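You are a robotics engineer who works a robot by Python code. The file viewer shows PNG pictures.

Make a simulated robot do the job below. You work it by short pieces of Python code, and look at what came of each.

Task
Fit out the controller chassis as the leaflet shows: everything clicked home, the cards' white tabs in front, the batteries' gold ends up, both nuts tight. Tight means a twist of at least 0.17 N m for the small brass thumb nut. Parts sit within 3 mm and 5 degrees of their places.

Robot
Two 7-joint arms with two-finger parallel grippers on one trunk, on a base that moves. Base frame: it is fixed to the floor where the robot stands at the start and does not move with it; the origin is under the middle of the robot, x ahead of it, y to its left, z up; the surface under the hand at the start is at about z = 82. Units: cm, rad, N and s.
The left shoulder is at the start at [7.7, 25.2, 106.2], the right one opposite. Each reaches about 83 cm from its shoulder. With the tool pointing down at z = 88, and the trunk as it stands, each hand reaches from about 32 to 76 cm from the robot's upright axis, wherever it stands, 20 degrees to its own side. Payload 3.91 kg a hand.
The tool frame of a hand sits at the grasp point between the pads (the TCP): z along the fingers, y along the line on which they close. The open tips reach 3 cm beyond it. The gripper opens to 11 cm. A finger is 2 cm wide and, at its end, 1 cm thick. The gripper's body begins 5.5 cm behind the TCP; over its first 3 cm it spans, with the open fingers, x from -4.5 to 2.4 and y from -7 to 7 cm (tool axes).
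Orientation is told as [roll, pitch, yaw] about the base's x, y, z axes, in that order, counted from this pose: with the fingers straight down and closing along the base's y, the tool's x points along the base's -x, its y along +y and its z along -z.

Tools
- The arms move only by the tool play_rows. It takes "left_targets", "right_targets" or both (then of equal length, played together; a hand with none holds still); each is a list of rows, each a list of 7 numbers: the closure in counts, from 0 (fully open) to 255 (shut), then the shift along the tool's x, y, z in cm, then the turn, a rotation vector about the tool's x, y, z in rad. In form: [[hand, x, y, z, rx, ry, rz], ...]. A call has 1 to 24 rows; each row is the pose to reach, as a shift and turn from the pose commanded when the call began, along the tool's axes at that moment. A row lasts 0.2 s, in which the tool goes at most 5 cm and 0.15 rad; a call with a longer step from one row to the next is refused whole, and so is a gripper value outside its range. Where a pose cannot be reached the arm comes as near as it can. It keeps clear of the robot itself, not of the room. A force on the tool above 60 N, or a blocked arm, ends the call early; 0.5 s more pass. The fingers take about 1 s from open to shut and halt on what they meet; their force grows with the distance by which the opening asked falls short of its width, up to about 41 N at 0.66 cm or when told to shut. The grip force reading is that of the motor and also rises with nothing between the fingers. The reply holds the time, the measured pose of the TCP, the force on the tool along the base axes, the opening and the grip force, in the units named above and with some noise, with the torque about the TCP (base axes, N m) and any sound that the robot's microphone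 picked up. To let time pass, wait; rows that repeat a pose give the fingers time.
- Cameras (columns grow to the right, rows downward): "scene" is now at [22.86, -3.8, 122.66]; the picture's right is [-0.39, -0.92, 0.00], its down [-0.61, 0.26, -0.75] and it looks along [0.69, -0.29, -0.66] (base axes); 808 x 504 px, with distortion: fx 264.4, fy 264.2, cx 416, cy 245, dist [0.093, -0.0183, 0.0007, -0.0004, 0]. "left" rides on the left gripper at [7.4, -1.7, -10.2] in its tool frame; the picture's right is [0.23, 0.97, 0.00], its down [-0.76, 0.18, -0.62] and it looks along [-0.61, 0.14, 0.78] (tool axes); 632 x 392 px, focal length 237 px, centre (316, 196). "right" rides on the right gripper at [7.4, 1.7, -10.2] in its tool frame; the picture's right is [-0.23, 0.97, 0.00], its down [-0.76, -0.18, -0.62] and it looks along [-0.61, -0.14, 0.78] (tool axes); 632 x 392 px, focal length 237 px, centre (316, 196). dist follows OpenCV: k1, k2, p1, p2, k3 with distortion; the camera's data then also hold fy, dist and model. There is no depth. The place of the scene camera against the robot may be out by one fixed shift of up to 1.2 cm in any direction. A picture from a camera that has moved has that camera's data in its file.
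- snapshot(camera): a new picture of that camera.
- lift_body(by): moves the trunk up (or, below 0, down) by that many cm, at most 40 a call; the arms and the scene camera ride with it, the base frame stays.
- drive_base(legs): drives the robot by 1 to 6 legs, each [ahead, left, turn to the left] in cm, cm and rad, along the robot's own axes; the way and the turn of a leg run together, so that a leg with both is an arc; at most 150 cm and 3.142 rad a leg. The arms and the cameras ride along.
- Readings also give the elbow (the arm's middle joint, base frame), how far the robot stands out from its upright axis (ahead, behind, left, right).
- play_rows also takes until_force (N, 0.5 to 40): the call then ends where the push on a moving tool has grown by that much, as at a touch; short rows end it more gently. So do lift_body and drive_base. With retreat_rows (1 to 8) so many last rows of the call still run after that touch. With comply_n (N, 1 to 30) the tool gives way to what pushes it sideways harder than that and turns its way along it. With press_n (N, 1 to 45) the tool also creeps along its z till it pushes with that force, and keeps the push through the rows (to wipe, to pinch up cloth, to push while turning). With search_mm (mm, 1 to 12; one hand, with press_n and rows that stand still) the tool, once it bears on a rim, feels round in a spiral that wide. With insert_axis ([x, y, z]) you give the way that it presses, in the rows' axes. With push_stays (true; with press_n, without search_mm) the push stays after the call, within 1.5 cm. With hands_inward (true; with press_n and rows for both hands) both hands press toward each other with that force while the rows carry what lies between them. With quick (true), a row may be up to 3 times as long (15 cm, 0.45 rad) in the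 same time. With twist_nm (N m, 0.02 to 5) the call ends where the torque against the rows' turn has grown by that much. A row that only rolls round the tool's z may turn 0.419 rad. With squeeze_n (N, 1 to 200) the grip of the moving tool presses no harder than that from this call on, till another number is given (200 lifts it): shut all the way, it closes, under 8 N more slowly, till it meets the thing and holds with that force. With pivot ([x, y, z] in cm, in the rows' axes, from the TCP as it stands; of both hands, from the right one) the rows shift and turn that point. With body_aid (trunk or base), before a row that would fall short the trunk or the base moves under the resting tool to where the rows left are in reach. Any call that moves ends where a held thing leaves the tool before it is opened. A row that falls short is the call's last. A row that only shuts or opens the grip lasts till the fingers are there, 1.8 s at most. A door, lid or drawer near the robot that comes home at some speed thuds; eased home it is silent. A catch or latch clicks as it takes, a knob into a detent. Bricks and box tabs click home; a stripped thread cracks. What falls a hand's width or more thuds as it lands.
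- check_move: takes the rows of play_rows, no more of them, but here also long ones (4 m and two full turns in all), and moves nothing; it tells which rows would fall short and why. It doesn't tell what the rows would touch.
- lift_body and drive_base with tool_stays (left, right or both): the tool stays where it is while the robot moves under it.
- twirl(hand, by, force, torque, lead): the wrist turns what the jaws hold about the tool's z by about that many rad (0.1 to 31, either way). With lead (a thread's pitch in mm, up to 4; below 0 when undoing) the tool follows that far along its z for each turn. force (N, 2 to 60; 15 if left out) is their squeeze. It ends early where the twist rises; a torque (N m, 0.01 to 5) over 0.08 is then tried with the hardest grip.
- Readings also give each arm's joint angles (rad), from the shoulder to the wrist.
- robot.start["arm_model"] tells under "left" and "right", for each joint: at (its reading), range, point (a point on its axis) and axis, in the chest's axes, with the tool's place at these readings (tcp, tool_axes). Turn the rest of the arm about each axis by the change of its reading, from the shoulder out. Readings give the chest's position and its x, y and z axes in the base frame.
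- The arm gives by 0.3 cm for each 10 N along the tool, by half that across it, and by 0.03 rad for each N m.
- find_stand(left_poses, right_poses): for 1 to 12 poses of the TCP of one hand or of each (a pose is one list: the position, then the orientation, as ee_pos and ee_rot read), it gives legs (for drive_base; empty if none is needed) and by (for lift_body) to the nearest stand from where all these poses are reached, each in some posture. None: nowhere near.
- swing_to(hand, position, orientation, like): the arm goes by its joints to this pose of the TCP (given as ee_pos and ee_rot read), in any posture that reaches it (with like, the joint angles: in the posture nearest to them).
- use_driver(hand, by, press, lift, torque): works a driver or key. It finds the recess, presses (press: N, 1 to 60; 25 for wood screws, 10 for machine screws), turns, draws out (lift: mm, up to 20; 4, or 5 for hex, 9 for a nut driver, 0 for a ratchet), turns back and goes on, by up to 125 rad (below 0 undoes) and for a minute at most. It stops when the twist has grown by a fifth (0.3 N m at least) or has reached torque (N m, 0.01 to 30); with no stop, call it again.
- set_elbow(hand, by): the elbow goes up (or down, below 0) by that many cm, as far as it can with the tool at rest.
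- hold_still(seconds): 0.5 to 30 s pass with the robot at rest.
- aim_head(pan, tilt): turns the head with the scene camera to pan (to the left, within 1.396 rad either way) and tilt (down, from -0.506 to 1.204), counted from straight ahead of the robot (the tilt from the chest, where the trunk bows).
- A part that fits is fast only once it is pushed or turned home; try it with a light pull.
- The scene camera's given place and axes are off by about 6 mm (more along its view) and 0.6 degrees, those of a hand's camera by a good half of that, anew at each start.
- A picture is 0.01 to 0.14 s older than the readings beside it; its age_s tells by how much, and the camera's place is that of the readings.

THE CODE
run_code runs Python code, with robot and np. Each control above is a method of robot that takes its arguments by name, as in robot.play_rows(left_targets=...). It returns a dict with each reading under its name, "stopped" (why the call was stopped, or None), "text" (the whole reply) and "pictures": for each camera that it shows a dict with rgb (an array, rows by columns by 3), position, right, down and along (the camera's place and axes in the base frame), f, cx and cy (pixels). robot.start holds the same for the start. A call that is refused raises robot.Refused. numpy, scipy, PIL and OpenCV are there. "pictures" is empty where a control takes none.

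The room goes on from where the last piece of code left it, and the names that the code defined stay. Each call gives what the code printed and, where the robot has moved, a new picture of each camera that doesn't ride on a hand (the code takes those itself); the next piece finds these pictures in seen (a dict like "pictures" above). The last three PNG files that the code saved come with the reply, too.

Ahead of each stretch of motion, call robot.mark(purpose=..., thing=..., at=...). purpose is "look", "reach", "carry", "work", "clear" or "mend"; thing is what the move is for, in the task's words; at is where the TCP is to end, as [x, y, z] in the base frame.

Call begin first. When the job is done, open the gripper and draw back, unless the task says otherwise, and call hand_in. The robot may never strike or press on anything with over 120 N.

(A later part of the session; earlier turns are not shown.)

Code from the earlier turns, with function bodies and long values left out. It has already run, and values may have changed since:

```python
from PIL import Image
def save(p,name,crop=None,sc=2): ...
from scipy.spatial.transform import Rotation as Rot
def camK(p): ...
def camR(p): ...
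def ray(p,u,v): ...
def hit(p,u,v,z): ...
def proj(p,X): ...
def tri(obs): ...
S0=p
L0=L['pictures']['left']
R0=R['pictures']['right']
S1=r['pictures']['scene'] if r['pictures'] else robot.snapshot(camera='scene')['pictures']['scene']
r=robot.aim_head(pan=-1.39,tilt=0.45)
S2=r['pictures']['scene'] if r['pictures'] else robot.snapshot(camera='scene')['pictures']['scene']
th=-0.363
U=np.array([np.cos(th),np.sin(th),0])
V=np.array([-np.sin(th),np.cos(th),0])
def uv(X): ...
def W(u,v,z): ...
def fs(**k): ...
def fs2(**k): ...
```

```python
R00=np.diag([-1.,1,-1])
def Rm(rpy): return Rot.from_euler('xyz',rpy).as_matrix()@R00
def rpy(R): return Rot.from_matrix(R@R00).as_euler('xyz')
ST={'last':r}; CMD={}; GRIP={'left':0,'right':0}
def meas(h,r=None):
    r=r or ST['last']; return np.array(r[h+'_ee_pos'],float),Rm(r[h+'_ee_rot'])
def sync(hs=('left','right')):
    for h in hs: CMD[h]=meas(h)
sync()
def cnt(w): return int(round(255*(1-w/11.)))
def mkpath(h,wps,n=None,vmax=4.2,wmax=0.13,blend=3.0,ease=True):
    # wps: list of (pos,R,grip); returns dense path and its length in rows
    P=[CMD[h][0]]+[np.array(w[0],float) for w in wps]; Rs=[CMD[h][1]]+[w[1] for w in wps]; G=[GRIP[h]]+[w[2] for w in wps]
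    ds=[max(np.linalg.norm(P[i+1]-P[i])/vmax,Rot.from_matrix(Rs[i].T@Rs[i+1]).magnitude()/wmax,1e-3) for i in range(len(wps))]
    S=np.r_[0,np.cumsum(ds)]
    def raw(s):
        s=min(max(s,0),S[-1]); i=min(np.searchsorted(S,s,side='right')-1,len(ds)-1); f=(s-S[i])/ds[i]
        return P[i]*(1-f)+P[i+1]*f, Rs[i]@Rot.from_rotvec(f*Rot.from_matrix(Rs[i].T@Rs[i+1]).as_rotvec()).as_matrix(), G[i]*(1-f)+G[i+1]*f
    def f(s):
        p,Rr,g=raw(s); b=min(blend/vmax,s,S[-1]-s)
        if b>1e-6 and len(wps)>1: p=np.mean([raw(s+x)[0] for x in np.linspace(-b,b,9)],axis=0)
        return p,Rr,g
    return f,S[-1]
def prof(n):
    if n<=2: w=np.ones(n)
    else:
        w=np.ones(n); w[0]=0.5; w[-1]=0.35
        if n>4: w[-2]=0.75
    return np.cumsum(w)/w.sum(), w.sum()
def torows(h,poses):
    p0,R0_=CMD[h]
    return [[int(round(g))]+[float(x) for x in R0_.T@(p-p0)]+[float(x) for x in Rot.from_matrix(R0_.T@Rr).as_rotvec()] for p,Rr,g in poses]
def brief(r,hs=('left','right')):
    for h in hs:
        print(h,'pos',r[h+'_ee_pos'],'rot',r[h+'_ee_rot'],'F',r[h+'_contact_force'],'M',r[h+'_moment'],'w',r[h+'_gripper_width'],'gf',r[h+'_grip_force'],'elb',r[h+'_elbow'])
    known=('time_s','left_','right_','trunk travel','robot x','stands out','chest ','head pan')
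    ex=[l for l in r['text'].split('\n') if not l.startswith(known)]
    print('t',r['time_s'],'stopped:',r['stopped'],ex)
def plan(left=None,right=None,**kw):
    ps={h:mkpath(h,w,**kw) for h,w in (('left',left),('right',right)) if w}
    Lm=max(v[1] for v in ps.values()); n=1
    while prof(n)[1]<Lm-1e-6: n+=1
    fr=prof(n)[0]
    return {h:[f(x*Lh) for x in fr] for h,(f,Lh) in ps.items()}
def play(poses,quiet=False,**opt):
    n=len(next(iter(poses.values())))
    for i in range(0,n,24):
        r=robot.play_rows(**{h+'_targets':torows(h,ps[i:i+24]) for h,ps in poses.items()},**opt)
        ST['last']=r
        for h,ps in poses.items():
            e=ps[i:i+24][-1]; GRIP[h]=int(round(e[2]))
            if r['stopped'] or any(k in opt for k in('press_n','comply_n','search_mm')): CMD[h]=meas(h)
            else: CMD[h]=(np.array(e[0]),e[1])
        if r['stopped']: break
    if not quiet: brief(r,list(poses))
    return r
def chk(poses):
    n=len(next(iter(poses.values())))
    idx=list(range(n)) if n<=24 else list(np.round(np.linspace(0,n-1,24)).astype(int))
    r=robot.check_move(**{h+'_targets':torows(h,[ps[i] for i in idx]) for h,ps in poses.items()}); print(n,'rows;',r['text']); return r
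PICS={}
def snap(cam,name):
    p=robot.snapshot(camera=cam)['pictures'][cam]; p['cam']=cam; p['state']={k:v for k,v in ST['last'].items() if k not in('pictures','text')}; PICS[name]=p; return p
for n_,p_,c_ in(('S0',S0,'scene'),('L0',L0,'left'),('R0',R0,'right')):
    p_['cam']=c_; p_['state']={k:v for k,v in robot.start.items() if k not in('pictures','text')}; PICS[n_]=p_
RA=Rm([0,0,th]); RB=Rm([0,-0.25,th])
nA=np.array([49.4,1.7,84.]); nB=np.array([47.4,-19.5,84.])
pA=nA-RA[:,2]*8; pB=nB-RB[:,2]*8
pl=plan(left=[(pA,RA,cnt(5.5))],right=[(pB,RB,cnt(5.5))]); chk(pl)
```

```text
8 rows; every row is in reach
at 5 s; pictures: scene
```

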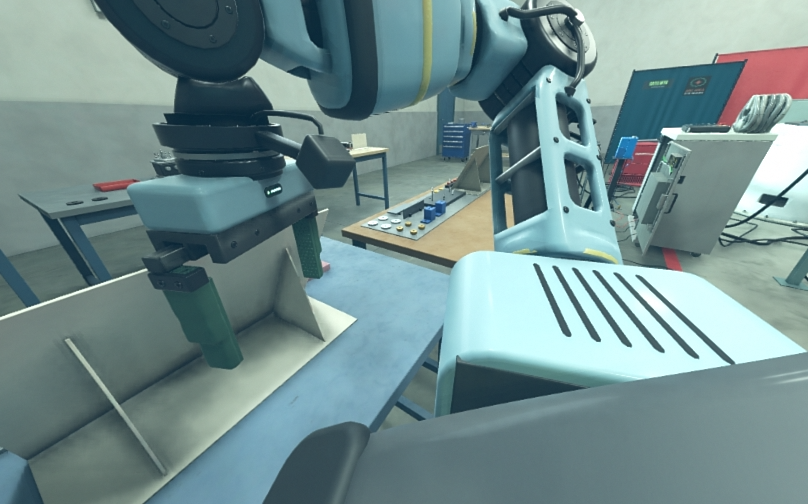

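```python
robot.mark(purpose='reach',thing='brass thumb nuts',at=list(pA))
r=robot.aim_head(pan=-0.3,tilt=0.65); ST['last']=r
snap('scene','S3')
r=play(pl)
save(snap('left','L1'),'l.png'); save(snap('right','R1'),'r.png'); snap('scene','S4');
```

```text
left pos [49.29, 1.6, 91.99] rot [0.002, -0.003, -0.364] F [-0.4, 0.2, -0.1] M [0.01, 0.0, 0.01] w 5.51 gf 0.0 elb [40.38, 31.25, 110.87]
right pos [45.7, -18.85, 91.89] rot [0.003, -0.25, -0.361] F [0.0, -0.1, -0.4] M [0.06, 0.01, 0.0] w 5.51 gf 0.0 elb [31.11, -44.49, 120.5]
t 8.5 stopped: None ["left joints allow a turn about the tool's z of: [4.014, -2.443]", "right joints allow a turn about the tool's z of: [1.222, -4.712]"]
at 9 s; pictures: scene, l.png, r.png
```

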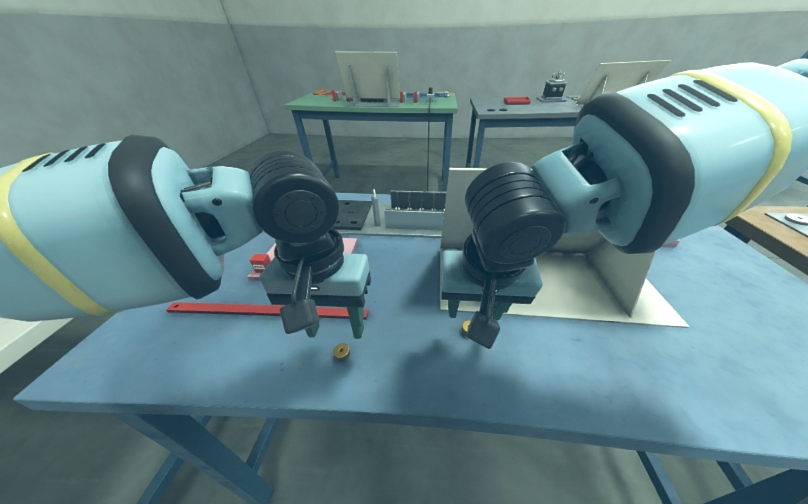

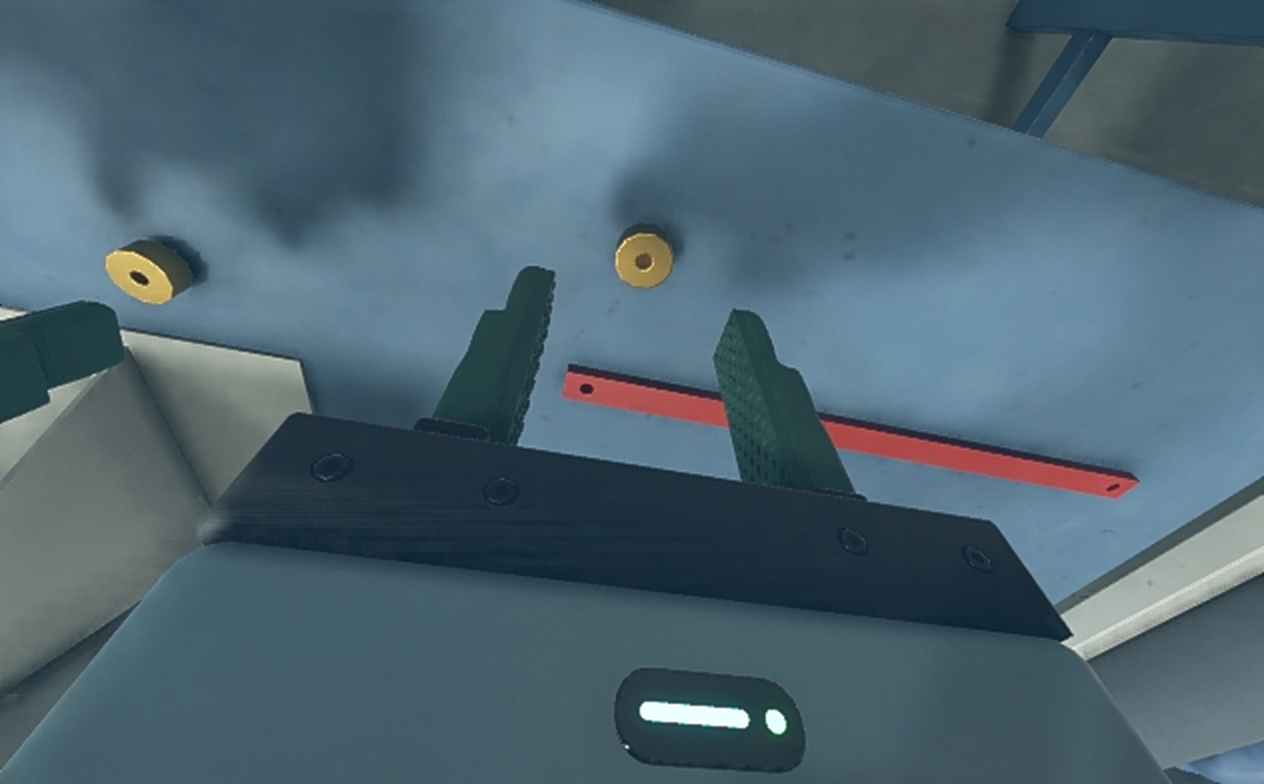

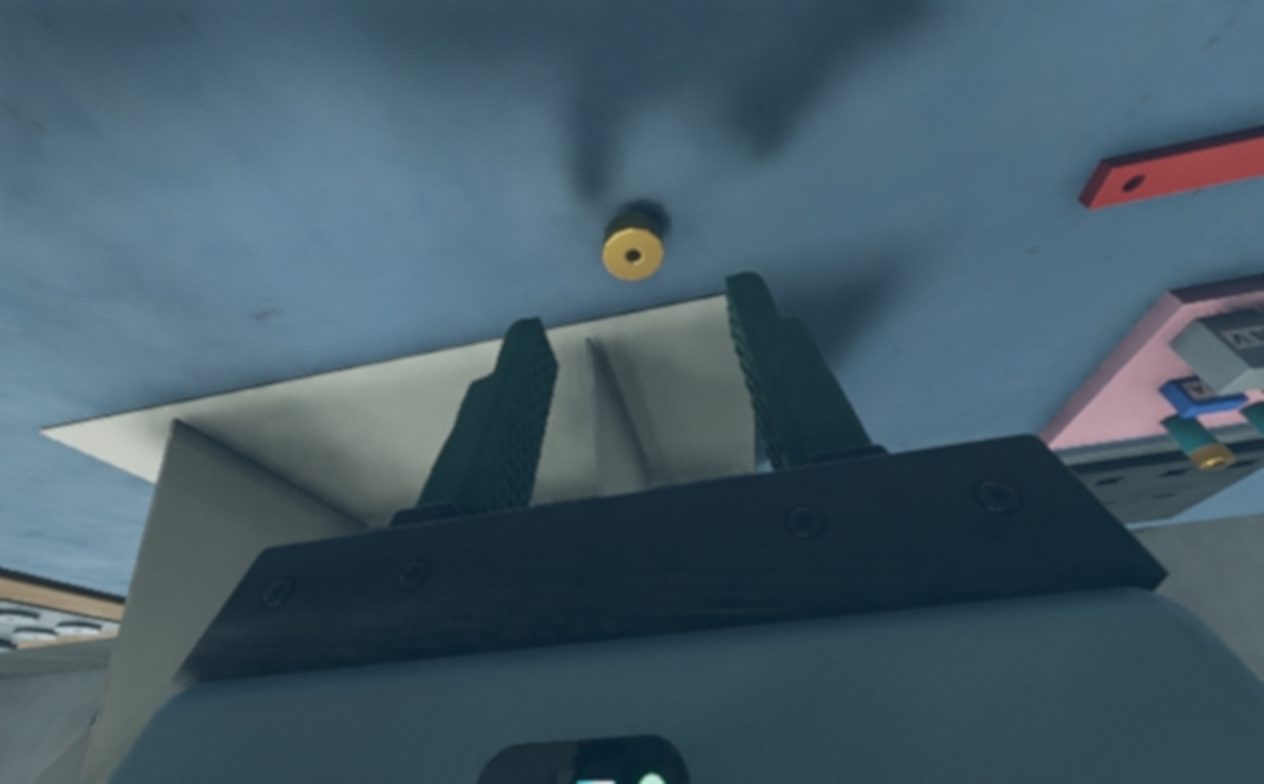

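```python
from PIL import ImageDraw
def tile(p,u,v,hw=16,sz=256,marks=(),label='',gain=True,lines=()):
    a=np.asarray(p['rgb']).astype(np.uint8); u0=int(round(u))-hw; v0=int(round(v))-hw
    im=Image.fromarray(a).crop((u0,v0,u0+2*hw,v0+2*hw)); s=sz/(2*hw)
    if gain:
        b=np.asarray(im).astype(float); lo,hi=np.percentile(b,0.5),np.percentile(b,99.7); im=Image.fromarray(np.clip((b-lo)/(hi-lo+1e-6)*235+10,0,255).astype(np.uint8))
    im=im.resize((sz,sz),Image.BICUBIC); d=ImageDraw.Draw(im)
    st=5 if hw<=25 else 10 if hw<=60 else 20
    for x in range(u0,u0+2*hw):
        if x%st==0: d.line([((x-u0)*s,0),((x-u0)*s,6)],fill=(255,255,0)); d.text(((x-u0)*s+2,5),str(x),fill=(255,255,0))
    for y in range(v0,v0+2*hw):
        if y%st==0: d.line([(0,(y-v0)*s),(6,(y-v0)*s)],fill=(255,255,0)); d.text((8,(y-v0)*s-5),str(y),fill=(255,255,0))
    for m in marks:
        x,y=(m[0]-u0)*s,(m[1]-v0)*s; d.line([(x-4,y),(x+4,y)],fill=(255,0,255)); d.line([(x,y-4),(x,y+4)],fill=(255,0,255))
    for ln in lines:
        d.line([((m[0]-u0)*s,(m[1]-v0)*s) for m in ln],fill=(0,255,0))
    d.text((sz//2-20,sz-12),label,fill=(0,255,255)); return im
def sheet(tiles,name,cols=6):
    w=tiles[0].width; rows=(len(tiles)+cols-1)//cols; S=Image.new('RGB',(w*min(cols,len(tiles)),w*rows))
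    for i,t in enumerate(tiles): S.paste(t,((i%cols)*w,(i//cols)*w))
    S.save(name)
def blob(p,u,v,rad,dark=True,ch=0):
    a=np.asarray(p['rgb']).astype(float); a=a[...,ch] if ch is not None else a.mean(2)
    for it in range(5):
        Y,X=np.mgrid[0:a.shape[0],0:a.shape[1]]+0.5; d=np.hypot(X-u,Y-v); m=d<rad; ring=(d>rad-1)&(d<rad+0.5)
        w=(np.median(a[ring])-a)*(1 if dark else -1); w=np.clip(w,0,None)*m; w=np.clip(w/w.max()-0.2,0,0.5)
        u,v=(w*X).sum()/w.sum(),(w*Y).sum()/w.sum()
    return u,v
OBS={}
g=dict(nutA=dict(S0=(319.8,333),L0=(274,105),R0=(515.5,140),L1=(322,130.5),S4=(342,350)),
 nutB=dict(S0=(445.6,298.5),L0=(136,58.5),R0=(385.5,153.5),L1=(70,138.5),R1=(316.5,127.5)),
 barR=dict(S0=(337.7,295),L0=(249.5,135.5),L1=(293.3,194.3),R1=(566.5,92)),
 barL=dict(S0=(132.7,303.2),L0=(381,211),L1=(556.5,243.5),S4=(176,308)))
T=[]
for k,d in g.items():
    for n_,(u,v) in d.items():
        rad=7 if (k[0]=='n' and n_ in('L1','R1')) else 5.5 if n_ in('L1','R1') else 3.2
        q=blob(PICS[n_],u,v,rad); OBS.setdefault(k,{})[n_]=q; T.append(tile(PICS[n_],u,v,marks=[q],label=k+' '+n_))
for k,d in dict(standNL=dict(S0=(417,284),L0=(167,98),R0=(402,174),L1=(151,180)),standNR=dict(S0=(640,281),R0=(178,146),R1=(20,215),S4=(689,326)),tabNL=dict(L0=(460,185),S4=(14,400),)).items():
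    for n_,(u,v) in d.items(): T.append(tile(PICS[n_],u,v,marks=[(u,v)],label=k+' '+n_))
sheet(T,'a.png')
```

```text
at 9 s; pictures: a.png
```

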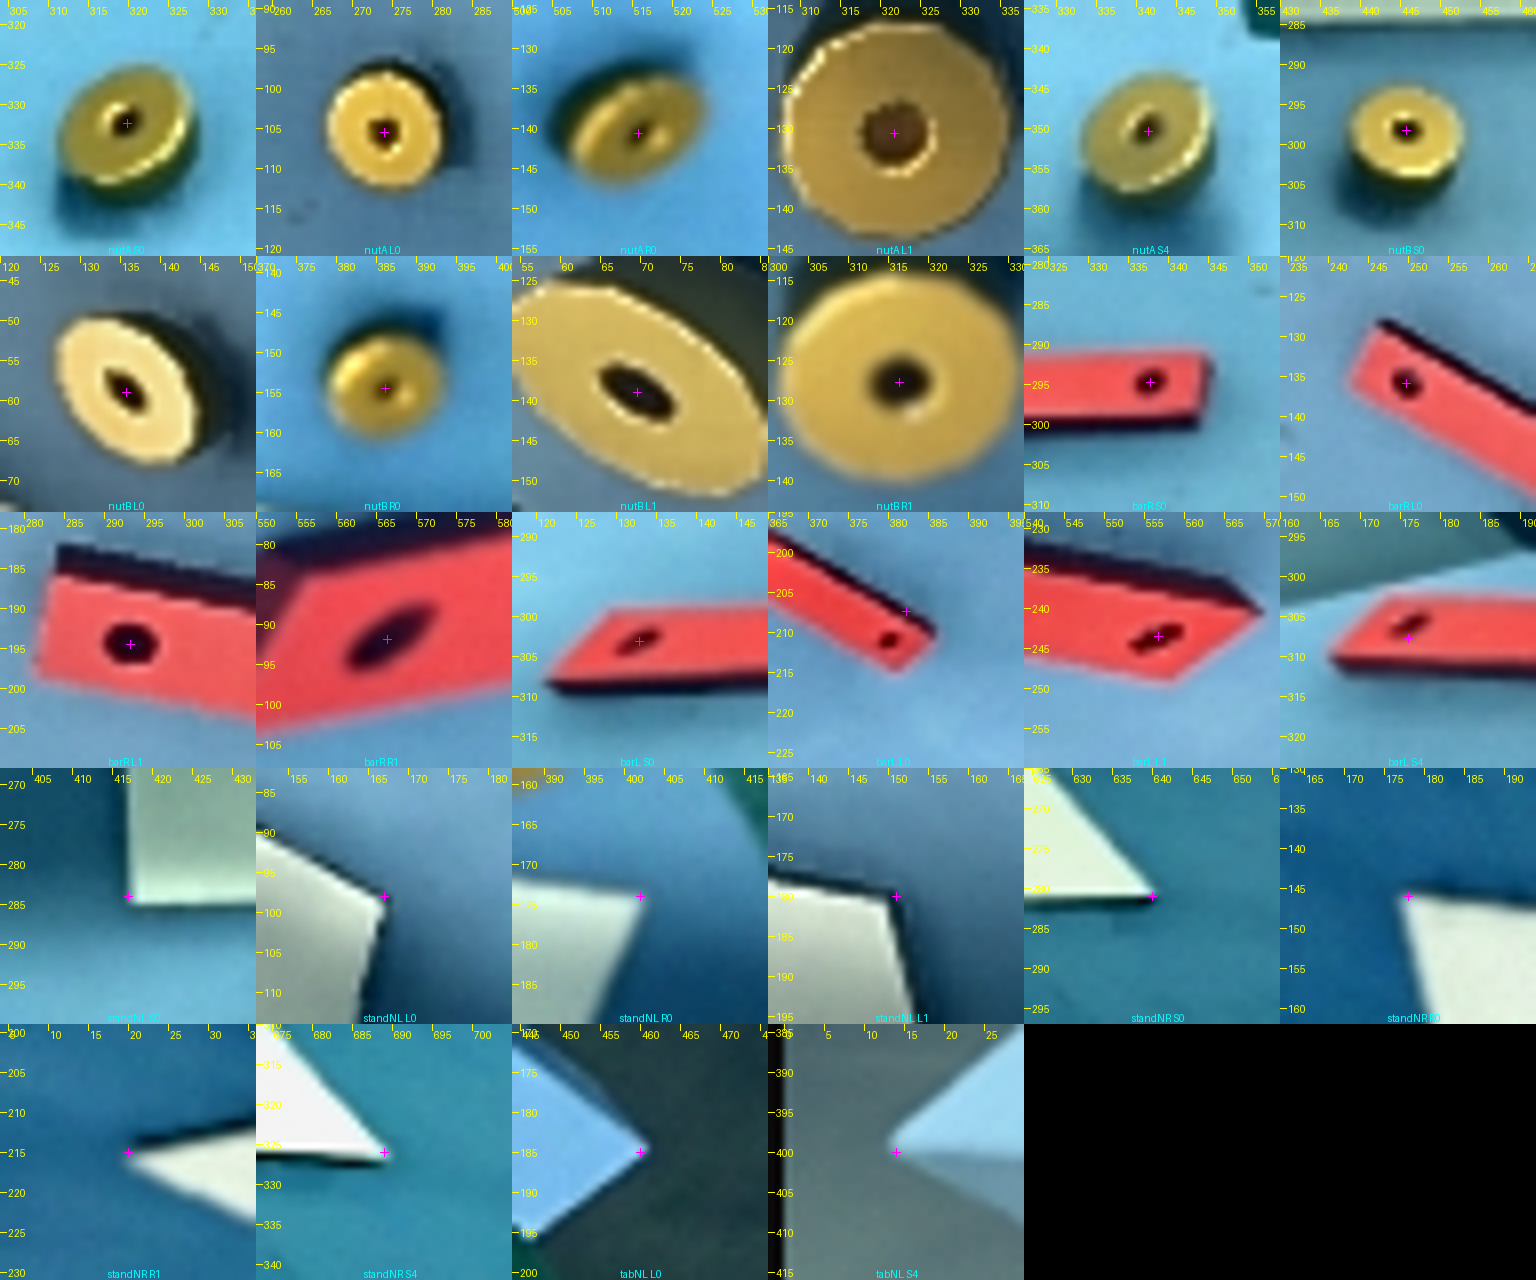

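```python
from scipy.optimize import least_squares
OBS['barL']['L0']=(379.8,211.0); OBS['barL']['S4']=(176.3,306.0)
OBS['standNL']=dict(S0=(417,284.8),L0=(167,99),R0=(401.8,174),L1=(150,181))
OBS['standNR']=dict(S0=(640.3,281),R0=(176.8,145.8),R1=(19.3,215.8),S4=(689.8,326.3))
CAL={c:np.zeros(7) for c in('left','right','scene')}; CAL['shift']=np.zeros(3)
def orth(R):
    u,s,vt=np.linalg.svd(R); return u@vt
def corr(p,cal=None,extra=None):
    cal=cal or CAL; c=cal[p['cam']]; Rc=orth(camR(p)); q=dict(p)
    pos=np.array(p['position'],float)+Rc.T@c[:3]
    if p['cam']=='scene':
        hd=p['state']['robot x, y, heading'][2]; pos=pos+Rot.from_euler('z',hd).apply(cal['shift'])
    Rn=(Rc.T@Rot.from_rotvec(c[3:6]).as_matrix())
    if extra is not None: pos=pos+extra[:3]; Rn=Rot.from_rotvec(extra[3:]).as_matrix()@Rn
    q['position']=pos; q['right'],q['down'],q['along']=Rn.T; q['f']=p['f']*(1+c[6]); q['fy']=p.get('fy',p['f'])*(1+c[6]); return q
def C(n): return corr(PICS[n])
PTS={}; CONS=[]
def bundle(verbose=True,sp=0.03,sr=0.0008):
    keys=[k for k in OBS if len(OBS[k])>=2]; pn=sorted({n for k in keys for n in OBS[k]})
    X0=[PTS[k] if k in PTS else tri([(C(n),*q) for n,q in OBS[k].items()])[0] for k in keys]
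    x0=np.r_[CAL['left'],CAL['right'],CAL['scene'],CAL['shift'],np.ravel(X0),np.zeros(6*len(pn))]
    def un(x):
        cal=dict(left=x[:7],right=x[7:14],scene=x[14:21],shift=x[21:24]); X=dict(zip(keys,x[24:24+3*len(keys)].reshape(-1,3))); E=dict(zip(pn,x[24+3*len(keys):].reshape(-1,6))); return cal,X,E
    def res(x,det=False):
        cal,X,E=un(x); o=[]; dd={}
        for n in pn:
            q=corr(PICS[n],cal,E[n]); ks=[k for k in keys if n in OBS[k]]
            e=proj(q,[X[k] for k in ks])-np.array([OBS[k][n] for k in ks]); o+=list(e.ravel()/0.35); dd[n]=dict(zip(ks,e.round(1).tolist()))
            o+=list(E[n][:3]/sp)+list(E[n][3:]/sr)
        for c in('left','right'): o+=list(cal[c][:3]/0.25)+list(cal[c][3:6]/0.005)+[cal[c][6]/0.004]
        o+=list(cal['scene'][:3]/0.5)+list(cal['scene'][3:6]/0.008)+[cal['scene'][6]/0.005]+list(cal['shift']/0.6)
        for f in CONS: o+=list(np.atleast_1d(f(X,cal)))
        return dd if det else np.array(o)
    s=least_squares(res,x0,loss='soft_l1',f_scale=2.0,x_scale='jac'); cal,X,E=un(s.x); CAL.update(cal); PTS.update(X)
    sd=np.sqrt(np.diag(np.linalg.pinv(s.jac.T@s.jac)))
    if verbose:
        for i,c in enumerate(('left','right','scene')): print(c,np.round(cal[c],4).tolist(),'sd',np.round(sd[7*i:7*i+7],3).tolist())
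        print('shift',cal['shift'],'cost',s.cost)
        for i,k in enumerate(keys): print(k,X[k],'uv',uv(X[k]),'sd',sd[24+3*i:27+3*i])
        for n,d in res(s.x,True).items():
            b={k:e for k,e in d.items() if max(abs(e[0]),abs(e[1]))>0.6}
            if b: print(n,b)
CONS=[lambda X,c:[(X['nutA'][2]-X['nutB'][2])/0.02,(X['barL'][2]-X['barR'][2])/0.02,(X['standNL'][2]-X['standNR'][2])/0.03]]
bundle()
print('bar len',np.linalg.norm(PTS['barL']-PTS['barR']))
z=PTS['nutA'][2]
print('nut dia',np.linalg.norm(hit(C('L1'),307.7,130.5,z)-hit(C('L1'),336.2,130.5,z)))
for h,n in(('left','L1'),('right','R1')):
    P,Rr=meas(h); pts=[P+Rr@np.array([x,y,3]) for x in(-1,1) for y in(-3.75,-2.75,2.75,3.75)]
    tile(C(n),320,170,hw=70,sz=840,marks=proj(C(n),pts)).save(h+'.png')
```

```text
left [-0.1295, 0.2242, -0.3055, -0.0056, -0.0018, 0.0039, 0.0007] sd [0.172, 0.178, 0.199, 0.003, 0.003, 0.003, 0.004]
right [0.022, -0.2372, 0.2405, 0.0012, -0.0048, -0.0018, 0.002] sd [0.165, 0.192, 0.189, 0.003, 0.002, 0.003, 0.004]
scene [-0.1205, 0.1585, -0.0065, -0.0067, -0.0015, 0.0082, -0.0005] sd [0.362, 0.38, 0.375, 0.006, 0.003, 0.002, 0.005]
shift [-0.145  0.31  -0.126] cost 8.620611733949374
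nutA [49.899  1.988 83.484] uv [45.942 19.577 83.484] sd [0.16  0.162 0.228]
nutB [ 47.64  -19.555  83.483] uv [51.48  -1.365 83.483] sd [0.142 0.158 0.228]
barR [56.93  -1.931 82.681] uv [53.906 18.41  82.681] sd [0.179 0.16  0.218]
barL [69.58  29.941 82.682] uv [54.414 52.696 82.682] sd [0.255 0.266 0.218]
standNL [ 53.455 -16.497  82.196] uv [55.83   3.559 82.196] sd [0.142 0.16  0.233]
standNR [ 38.097 -55.71   82.201] uv [ 55.396 -38.552  82.201] sd [0.199 0.217 0.233]
bar len 34.28982684009428
nut dia 2.3933195478023905
at 9 s; pictures: left.png, right.png
```

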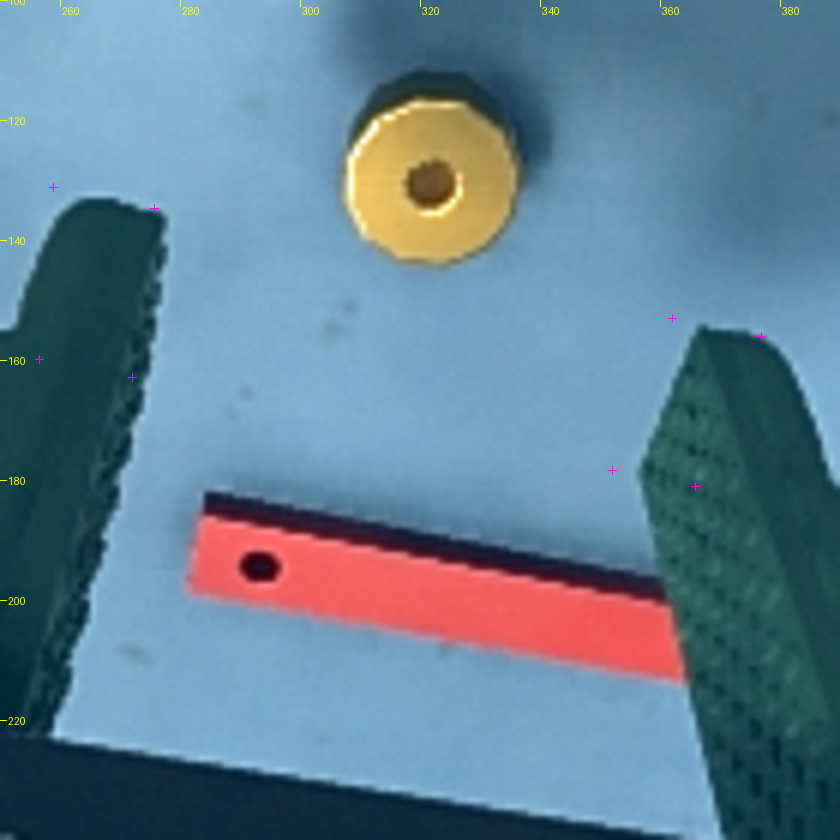

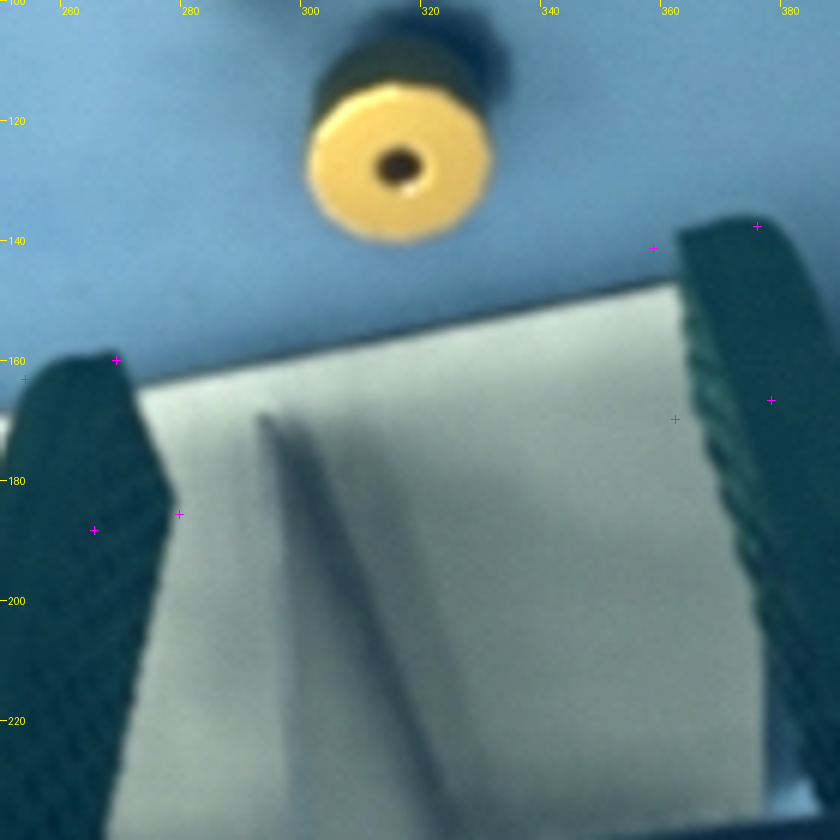

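```python
T=[]
for n,h in(('L0','left'),('R0','right'),('L1','left'),('R1','right')):
    st=PICS[n]['state']; P,Rr=meas(h,st); w=st[h+'_gripper_width']
    for sy in(-1,1):
        q=proj(C(n),[P+Rr@np.array([x,sy*w/2,3]) for x in(-1,1)]); T.append(tile(PICS[n],*q.mean(0),hw=24,sz=384,marks=q,label=n+' %d'%sy))
sheet(T,'a.png',4)
```

```text
at 9 s; pictures: a.png
```

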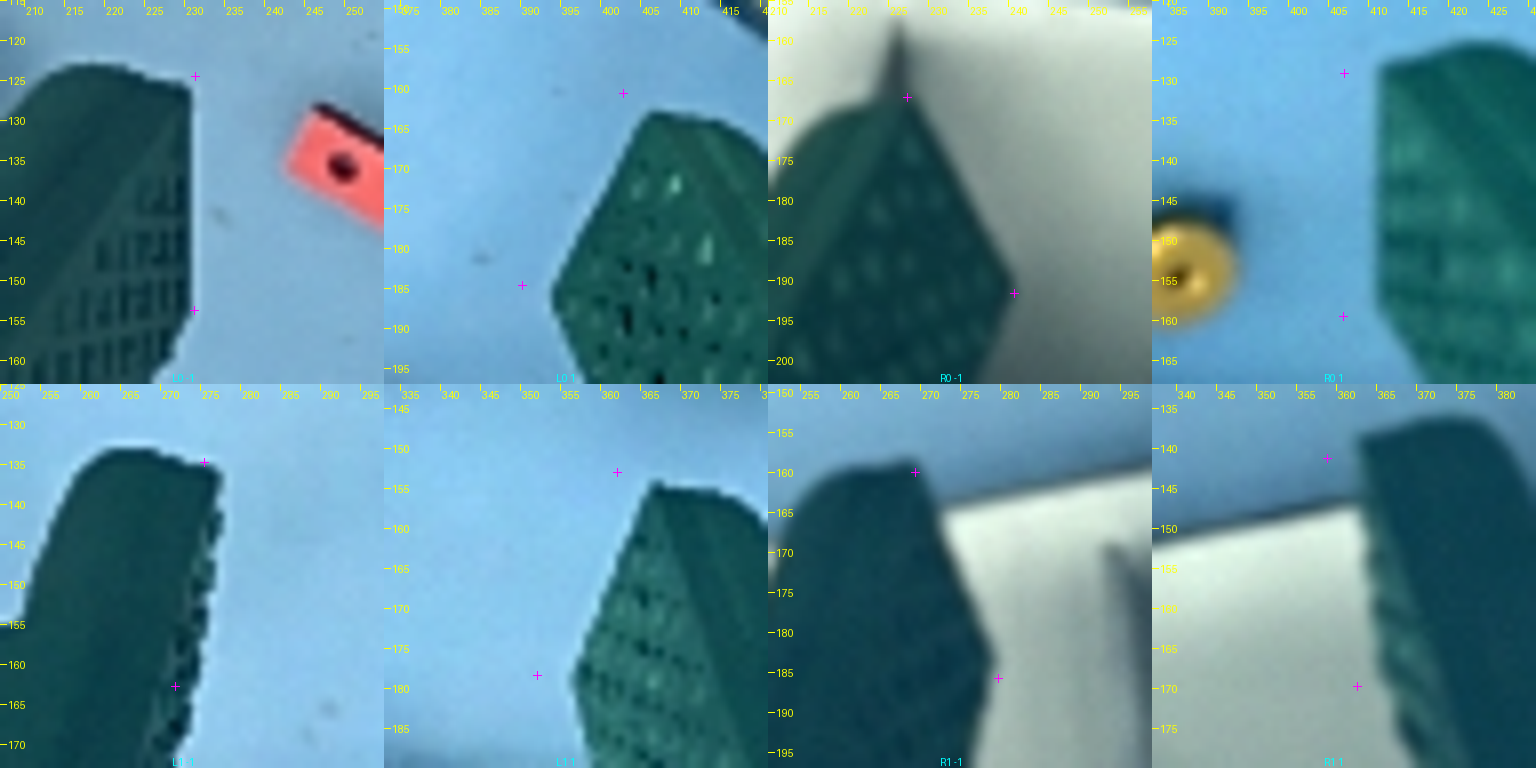

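```python
FOBS=[('L0',1,-1,230.2,126.0),('L0',-1,-1,230.2,154.5),('L0',1,1,405.8,162.7),('L0',-1,1,393.6,186.0),
('R0',1,-1,227.6,166.3),('R0',-1,-1,241.0,190.7),('R0',1,1,411.0,128.2),('R0',-1,1,411.0,157.5),
('L1',1,-1,277.8,135.5),('L1',1,1,366.7,154.0),('L1',-1,1,356.2,179.0),('R1',1,-1,269.3,158.3),('R1',-1,-1,279.3,184.0),('R1',1,1,362.5,138.5)]
XTRA={'fing':np.array([1.0,0.1,3.0])}
def fres(X,cal):
    hx,dw,tz=X['fing']; o=[(hx-1)/0.1,dw/0.15,(tz-3)/0.06]
    for n,sx,sy,u,v in FOBS:
        p=PICS[n]; h=p['cam']; P,Rr=meas(h,p['state']); w=p['state'][h+'_gripper_width']
        o+=list((proj(corr(p,cal),P+Rr@np.array([sx*hx,sy*(w/2+dw),tz]))[0]-[u,v])/0.5)
    return o
def bundle(verbose=True,sp=0.03,sr=0.0008,show=None):
    keys=[k for k in OBS if len(OBS[k])>=2]; pn=sorted({n for k in keys for n in OBS[k]})
    X0=[PTS[k] if k in PTS else tri([(C(n),*q) for n,q in OBS[k].items()])[0] for k in keys]+[PTS.get(k,v) for k,v in XTRA.items()]
    ak=keys+list(XTRA)
    x0=np.r_[CAL['left'],CAL['right'],CAL['scene'],CAL['shift'],np.ravel(X0),np.zeros(6*len(pn))]
    def un(x):
        cal=dict(left=x[:7],right=x[7:14],scene=x[14:21],shift=x[21:24]); X=dict(zip(ak,x[24:24+3*len(ak)].reshape(-1,3))); E=dict(zip(pn,x[24+3*len(ak):].reshape(-1,6))); return cal,X,E
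    def res(x,det=False):
        cal,X,E=un(x); o=[]; dd={}
        for n in pn:
            q=corr(PICS[n],cal,E[n]); ks=[k for k in keys if n in OBS[k]]
            e=proj(q,[X[k] for k in ks])-np.array([OBS[k][n] for k in ks]); o+=list(e.ravel()/0.35); dd[n]=dict(zip(ks,e.round(1).tolist()))
            o+=list(E[n][:3]/sp)+list(E[n][3:]/sr)
        for c in('left','right'): o+=list(cal[c][:3]/0.25)+list(cal[c][3:6]/0.005)+[cal[c][6]/0.004]
        o+=list(cal['scene'][:3]/0.5)+list(cal['scene'][3:6]/0.008)+[cal['scene'][6]/0.005]+list(cal['shift']/0.6)
        for f in CONS: o+=list(np.atleast_1d(f(X,cal)))
        return dd if det else np.array(o)
    s=least_squares(res,x0,loss='soft_l1',f_scale=2.0,x_scale='jac',max_nfev=25); cal,X,E=un(s.x); CAL.update(cal); PTS.update(X)
    sd=np.sqrt(np.diag(np.linalg.pinv(s.jac.T@s.jac)))
    if verbose:
        for i,c in enumerate(('left','right','scene')): print(c,np.round(cal[c],4).tolist(),'sd',np.round(sd[7*i:7*i+7],3).tolist())
        print('shift',cal['shift'],'cost',s.cost)
        for i,k in enumerate(ak):
            if show is None or show(k): print(k,X[k],'uv',uv(X[k]),'sd',sd[24+3*i:27+3*i].round(2))
        for n,d in res(s.x,True).items():
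            b={k:e for k,e in d.items() if max(abs(e[0]),abs(e[1]))>0.7}
            if b: print(n,b)
CONS.append(fres); bundle(); print(np.round(np.array(fres(PTS,CAL))[3:]*0.5,1).reshape(-1,2).tolist())
z=PTS['nutA'][2]
# nut height: lower rim in R1 at v~106.5, upper rim ~113.7
for hh in (1.0,1.2,1.4):
    a=np.linspace(0,6.28,60); ring=PTS['nutB']+np.c_[1.2*np.cos(a),1.2*np.sin(a),-hh+0*a]; print(hh,proj(C('R1'),ring)[:,1].min(), proj(C('L1'),ring-PTS['nutB']+PTS['nutA'])[:,1].min())
```

```text
left [-0.2509, 0.1555, -0.2946, -0.0062, -0.0014, 0.0037, -0.0007] sd [0.039, 0.056, 0.114, 0.002, 0.002, 0.002, 0.003]
right [-0.0783, -0.0755, 0.1929, 0.0045, -0.0051, -0.0029, 0.0023] sd [0.032, 0.057, 0.11, 0.003, 0.002, 0.002, 0.004]
scene [-0.0977, 0.1654, -0.0307, -0.006, -0.0009, 0.0075, -0.0009] sd [0.356, 0.376, 0.371, 0.006, 0.003, 0.002, 0.005]
shift [-0.172  0.256 -0.128] cost 31.081761625375336
nutA [49.843  1.878 83.503] uv [45.928 19.454 83.503] sd [0.07 0.04 0.11]
nutB [ 47.607 -19.664  83.501] uv [51.487 -1.479 83.501] sd [0.07 0.05 0.11]
barR [56.833 -2.027 82.764] uv [53.849 18.286 82.764] sd [0.09 0.05 0.12]
barL [69.436 29.77  82.764] uv [54.341 52.485 82.764] sd [0.16 0.16 0.12]
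standNL [ 53.401 -16.594  82.231] uv [55.814  3.449 82.231] sd [0.08 0.06 0.11]
standNR [ 38.058 -55.868  82.241] uv [ 55.415 -38.714  82.241] sd [0.11 0.14 0.12]
fing [0.989 0.132 2.992] uv [0.877 0.475 2.992] sd [0.01 0.03 0.06]
[[0.9, -0.7], [0.8, -0.3], [0.7, -0.4], [0.1, -0.2], [-0.1, -0.2], [-0.4, -0.3], [0.1, -0.9], [-0.4, -0.1], [-2.5, 0.1], [-0.8, 0.7], [-0.4, 0.6], [0.0, 0.7], [0.3, 0.4], [0.5, 0.9]]
1.0 106.93878309169669 112.480579725934
1.2 105.5415031785954 111.6426418793656
1.4 104.16206074581127 110.81761704331356
at 9 s; pictures: none, as the robot has not moved
```

```python
ZT=82.25
cA=np.r_[PTS['nutA'][:2],ZT+0.6]; cB=np.r_[PTS['nutB'][:2],ZT+0.6]
gA=cA-RA[:,2]*2.6; gB=cB-RB[:,2]*2.85
robot.mark(purpose='reach',thing='brass thumb nuts',at=list(gA))
r=play(plan(left=[(gA,RA,cnt(3.8))],right=[(gB,RB,cnt(3.8))],vmax=2.2))
snap('left','L2');snap('right','R2')
def grip(hs,g,**opt):
    return play({h:[(CMD[h][0],CMD[h][1],g)] for h in hs},**opt)
r=grip(['left','right'],255,squeeze_n=20)
snap('left','L3');snap('right','R3')
sheet([tile(PICS[n],320,165,hw=60,sz=480) for n in('L2','R2','L3','R3')],'a.png',4)
```

```text
left pos [49.82, 1.92, 85.57] rot [0.002, -0.003, -0.364] F [-0.4, -0.8, -0.9] M [-0.01, 0.04, 0.02] w 3.8 gf 0.0 elb [40.6, 31.11, 107.33]
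right pos [47.06, -19.61, 85.55] rot [0.001, -0.248, -0.361] F [-0.1, 1.0, 1.1] M [-0.01, 0.02, 0.0] w 3.79 gf 0.0 elb [33.15, -44.56, 115.85]
t 10.2 stopped: None ["left joints allow a turn about the tool's z of: [4.014, -1.92]", "right joints allow a turn about the tool's z of: [1.222, -4.712]"]
left pos [49.82, 1.93, 85.56] rot [0.002, -0.003, -0.364] F [0.2, 0.3, -0.4] M [0.01, 0.01, 0.0] w 2.4 gf 18.8 elb [40.6, 31.11, 107.33]
right pos [47.05, -19.6, 85.54] rot [0.001, -0.248, -0.361] F [0.3, -0.3, 0.7] M [0.02, -0.04, 0.06] w 2.41 gf 18.2 elb [33.15, -44.56, 115.85]
t 11.2 stopped: None ["left joints allow a turn about the tool's z of: [4.014, -1.92]", "right joints allow a turn about the tool's z of: [1.222, -4.712]"]
at 11 s; pictures: scene, a.png
```

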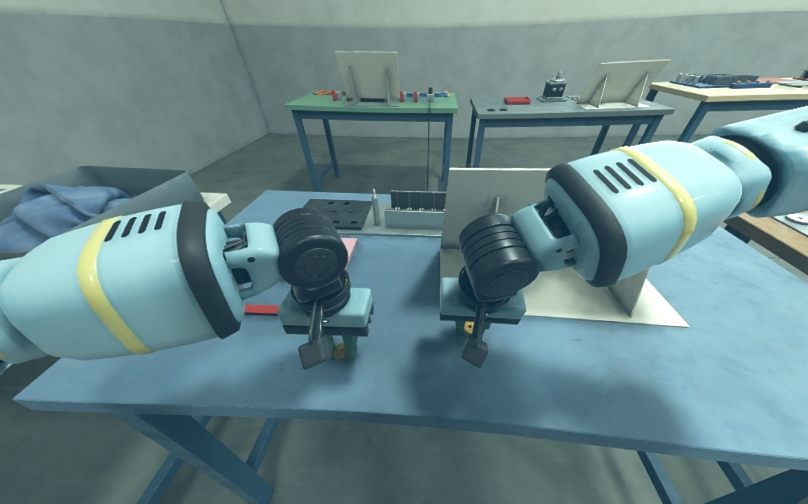

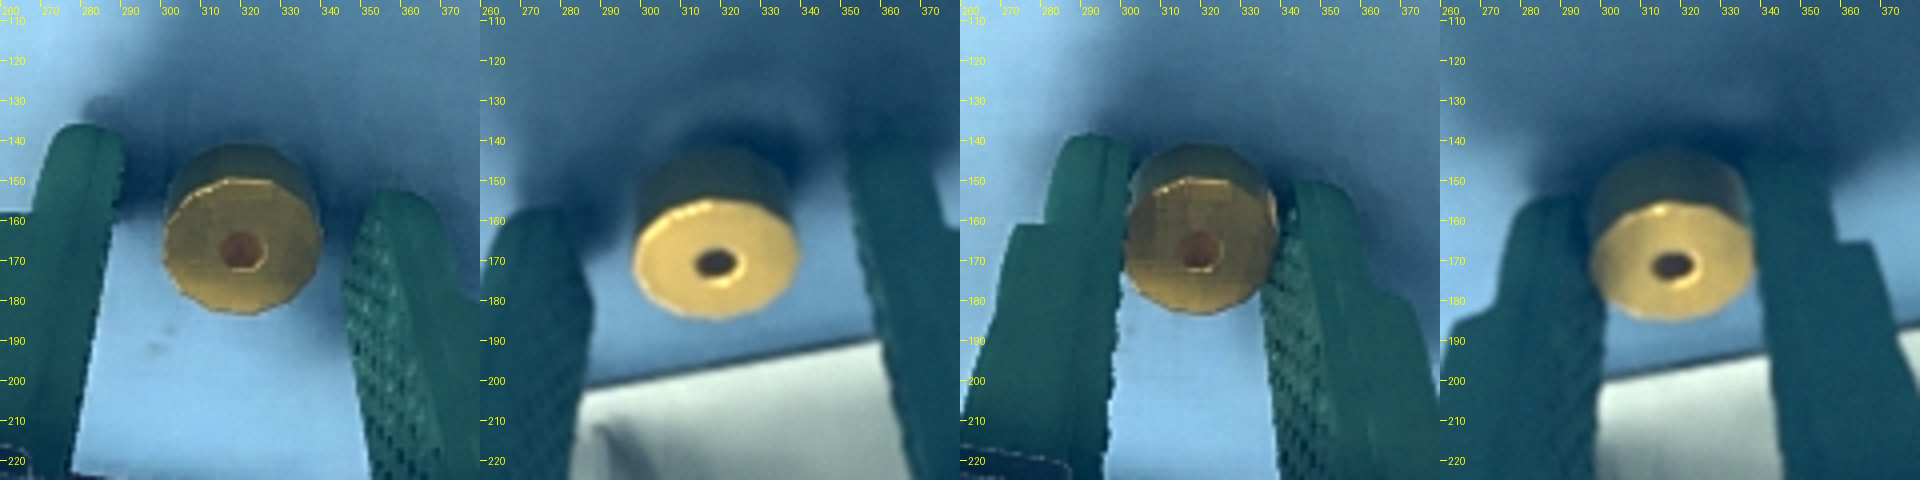

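```python
def bpose(r=None):
    x,y,h=(r or ST['last'])['robot x, y, heading']; return np.array([x,y,0.]),h
def legs_to(tg):
    P,h=bpose(); out=[]
    for u,v,a in tg:
        Q=W(u,v,0); d=Rot.from_euler('z',-h).apply(Q-P)[:2]; t=(a+th-h+np.pi)%(2*np.pi)-np.pi
        Vm=np.eye(2) if abs(t)<1e-4 else np.array([[np.sin(t),-(1-np.cos(t))],[1-np.cos(t),np.sin(t)]])/t
        s=np.linalg.solve(Vm,d); out.append([float(s[0]),float(s[1]),float(t)]); P,h=Q,h+t
    return out
def drive(tg,**o):
    lg=legs_to(tg); print(np.round(lg,2).tolist()); r=robot.drive_base(legs=lg,**o); ST['last']=r; sync(); P,h=bpose()
    print('base uv',uv(P)[:2],'hd',(h-th+np.pi)%(2*np.pi)-np.pi,'stands out',r['stands out']); brief(r); return r
robot.mark(purpose='carry',thing='brass thumb nuts, round to the front of the table',at=[42,21,102])
r=play(plan(left=[(gA+[-1,0,5],RA,255),([42,21,102],Rm([0,0,0]),255)],right=[(gB+[-2,0,5],RB,255),([40,-21,102],Rm([0,-0.25,0]),255)]))
r=drive([(-25,-40,-np.pi/2)])
ST['last']=robot.aim_head(pan=0.15,tilt=0.5)
save(snap('scene','D1'),'a.png')
```

```text
left pos [42.11, 20.9, 101.91] rot [-0.003, 0.001, 0.0] F [0.5, -0.5, -1.0] M [0.05, 0.0, -0.01] w 2.4 gf 18.1 elb [29.96, 48.9, 114.37]
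right pos [40.08, -21.04, 101.92] rot [0.0, -0.246, -0.004] F [-0.2, -1.1, -0.3] M [0.01, 0.03, 0.0] w 2.41 gf 18.3 elb [24.4, -49.61, 121.24]
t 13.5 stopped: None ["left joints allow a turn about the tool's z of: [4.189, -1.92]", "right joints allow a turn about the tool's z of: [1.745, -4.363]"]
[[2.66, -55.14, -1.93]]
base uv [-25.462 -39.73 ] hd -1.581 stands out [46.7, 31.1, 55.2, 57.1]
left pos [-33.66, -74.91, 101.95] rot [-0.003, -0.001, -1.946] F [0.3, -0.3, -0.3] M [0.0, 0.01, -0.04] w 2.4 gf 18.4 elb [-3.6, -74.2, 114.36]
right pos [-71.9, -57.89, 101.86] rot [0.001, -0.246, -1.95] F [-0.5, 0.8, -0.4] M [-0.01, 0.0, 0.01] w 2.41 gf 18.3 elb [-92.9, -32.74, 121.45]
t 18.7 stopped: None ['cut short: leg 1']
at 20 s; pictures: scene, a.png
```

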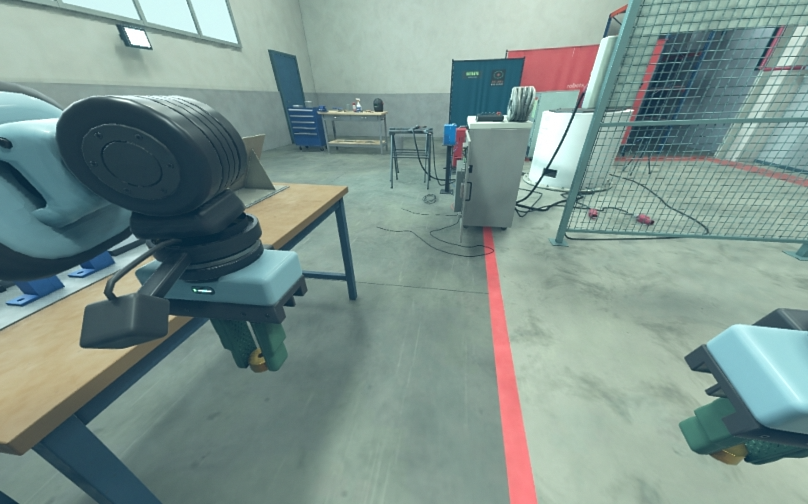

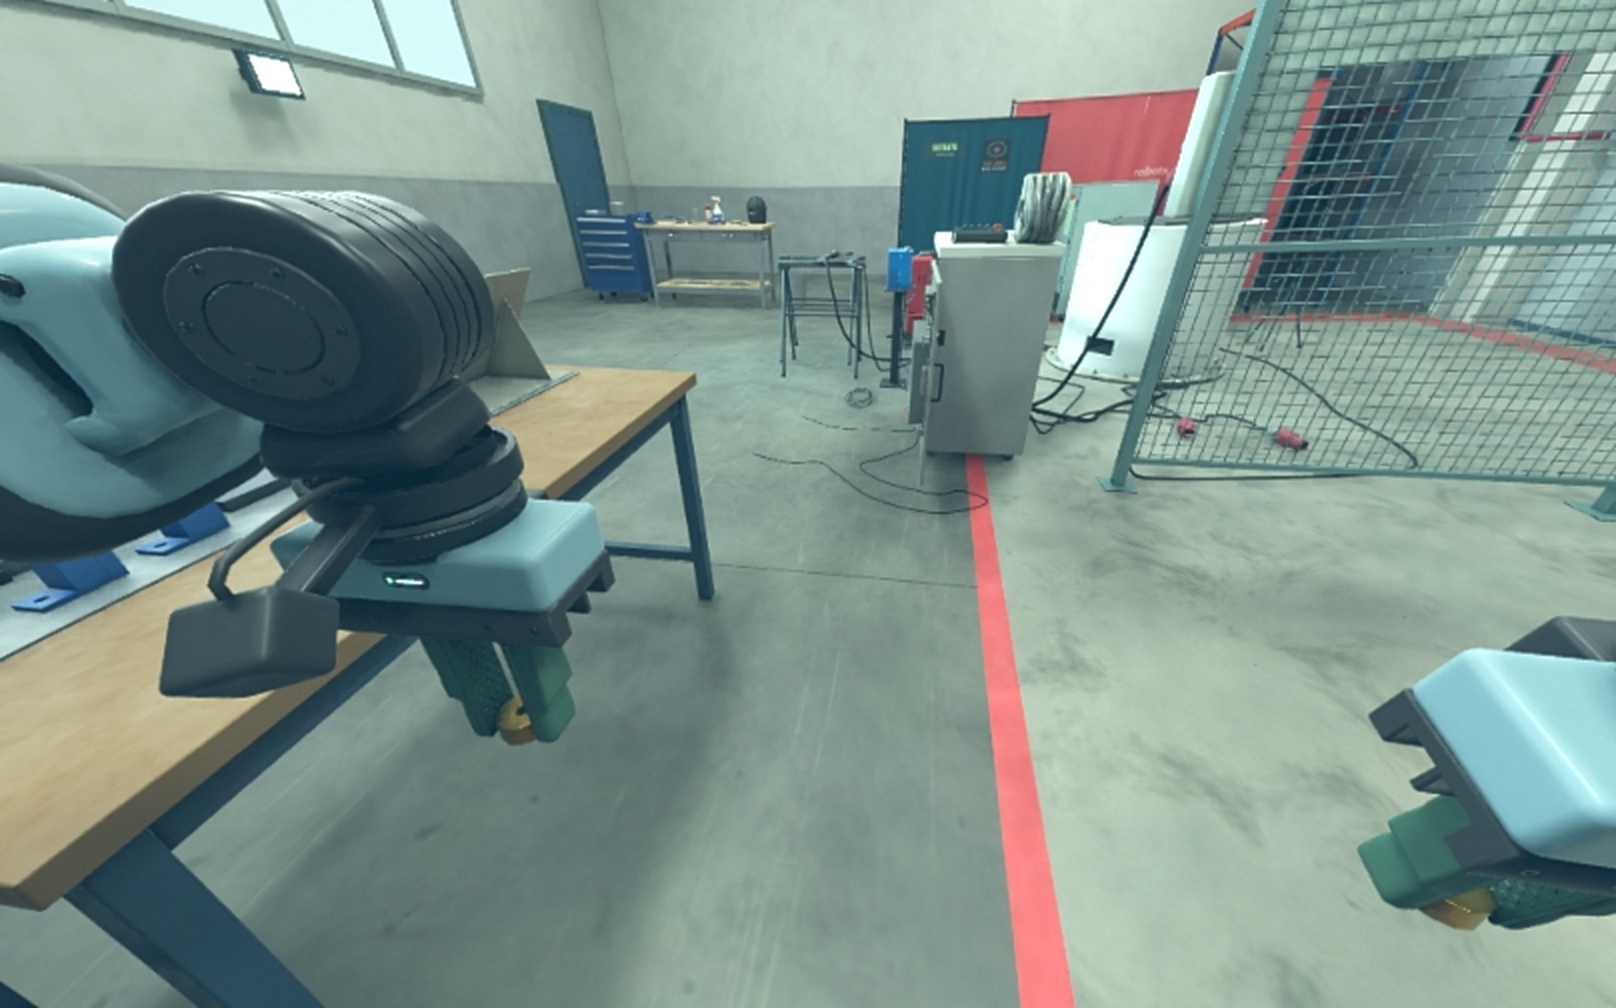

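```python
print(r['text'])
D=C('D1')
for n,(u,v,z) in dict(leg=(353,299,0),cabL=(463,228,0),cabR=(510,229,0),door=(461,242,0),cable1=(377,228,0),cable2=(412,232,0),cable3=(455,255,0),cable4=(493,250,0),cable5=(430,234,0),fence=(558,245,0),trestle=(392,188,0),woodc=(347,187,82),woodn=(18,445,82),leaf=(265,134,108),stand=(289,187,82)).items():
    print(n,uv(hit(D,u,v,z)))
print(uv(tri([(D,265,134),(corr(dict(S2,cam='scene',state=PICS['S0']['state'])),488,146)])[0]))
```

```text
time_s: 18.7
left_ee_pos: [-33.66, -74.91, 101.95]
left_ee_rot: [-0.003, -0.001, -1.946]
left_contact_force: [0.3, -0.3, -0.3]
left_moment: [0.0, 0.01, -0.04]
left_gripper_width: 2.4
left_grip_force: 18.4
left_joint angles: [2.473, 0.867, -1.496, 2.084, 1.932, -1.747, 1.257]
left_elbow: [-3.6, -74.2, 114.36]
right_ee_pos: [-71.9, -57.89, 101.86]
right_ee_rot: [0.001, -0.246, -1.95]
right_contact_force: [-0.5, 0.8, -0.4]
right_moment: [-0.01, 0.0, 0.01]
right_gripper_width: 2.41
right_grip_force: 18.3
right_joint angles: [-0.23, 2.227, 1.222, 2.314, 1.861, -1.421, 1.325]
right_elbow: [-92.9, -32.74, 121.45]
trunk travel left (down, up): [-32.6, 18.8]
robot x, y, heading: [-37.91, -28.1, -1.944]
stands out: [46.7, 31.1, 55.2, 57.1]
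chest position: [-39.82, -33.86, 107.35]
chest axes: [[-0.3095, -0.7875, -0.5329], [0.9306, -0.3661, 0.0006], [-0.1956, -0.4958, 0.8462]]
head pan, tilt: [-0.3, 0.648]
cut short: leg 1
leg [  41.442 -202.876    0.   ]
cabL [ -38.001 -330.728    0.   ]
cabR [ -87.465 -333.91     0.   ]
door [ -35.479 -297.948    0.   ]
cable1 [  55.643 -319.381    0.   ]
cable2 [  15.946 -314.255    0.   ]
cable3 [ -29.813 -272.24    -0.   ]
cable4 [ -64.572 -285.741    0.   ]
cable5 [  -3.541 -311.84     0.   ]
fence [-125.145 -302.962    0.   ]
trestle [  70.722 -466.173    0.   ]
woodc [  33.513 -200.255   82.   ]
woodn [ 33.272 -78.25   82.   ]
leaf [  67.307 -193.524  108.   ]
stand [  63.703 -195.502   82.   ]
[  83.44  -216.565  103.779]
at 20 s; pictures: none, as the robot has not moved
```

```python
r=drive([(-22,-125,-np.pi/2),(-18,-203,-np.pi/2),(44,-265,0)])
save(snap('scene','D2'),'a.png')
```

```text
[[85.26, 3.89, 0.01], [78.0, 4.0, 0.0], [97.39, -0.0, 1.57]]
base uv [  43.527 -265.378] hd 0.0019999999999997797 stands out [46.6, 31.2, 55.2, 57.0]
left pos [-6.56, -258.56, 101.95] rot [-0.002, -0.001, -0.358] F [-0.5, -0.2, -0.5] M [-0.02, 0.02, 0.0] w 2.4 gf 18.3 elb [-7.96, -228.21, 114.47]
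right pos [-23.11, -297.06, 101.91] rot [0.002, -0.248, -0.36] F [0.2, 0.0, -1.0] M [0.0, -0.01, -0.01] w 2.41 gf 18.2 elb [-47.48, -318.6, 121.43]
t 33.1 stopped: None ['cut short: leg 3']
at 33 s; pictures: scene, a.png
```

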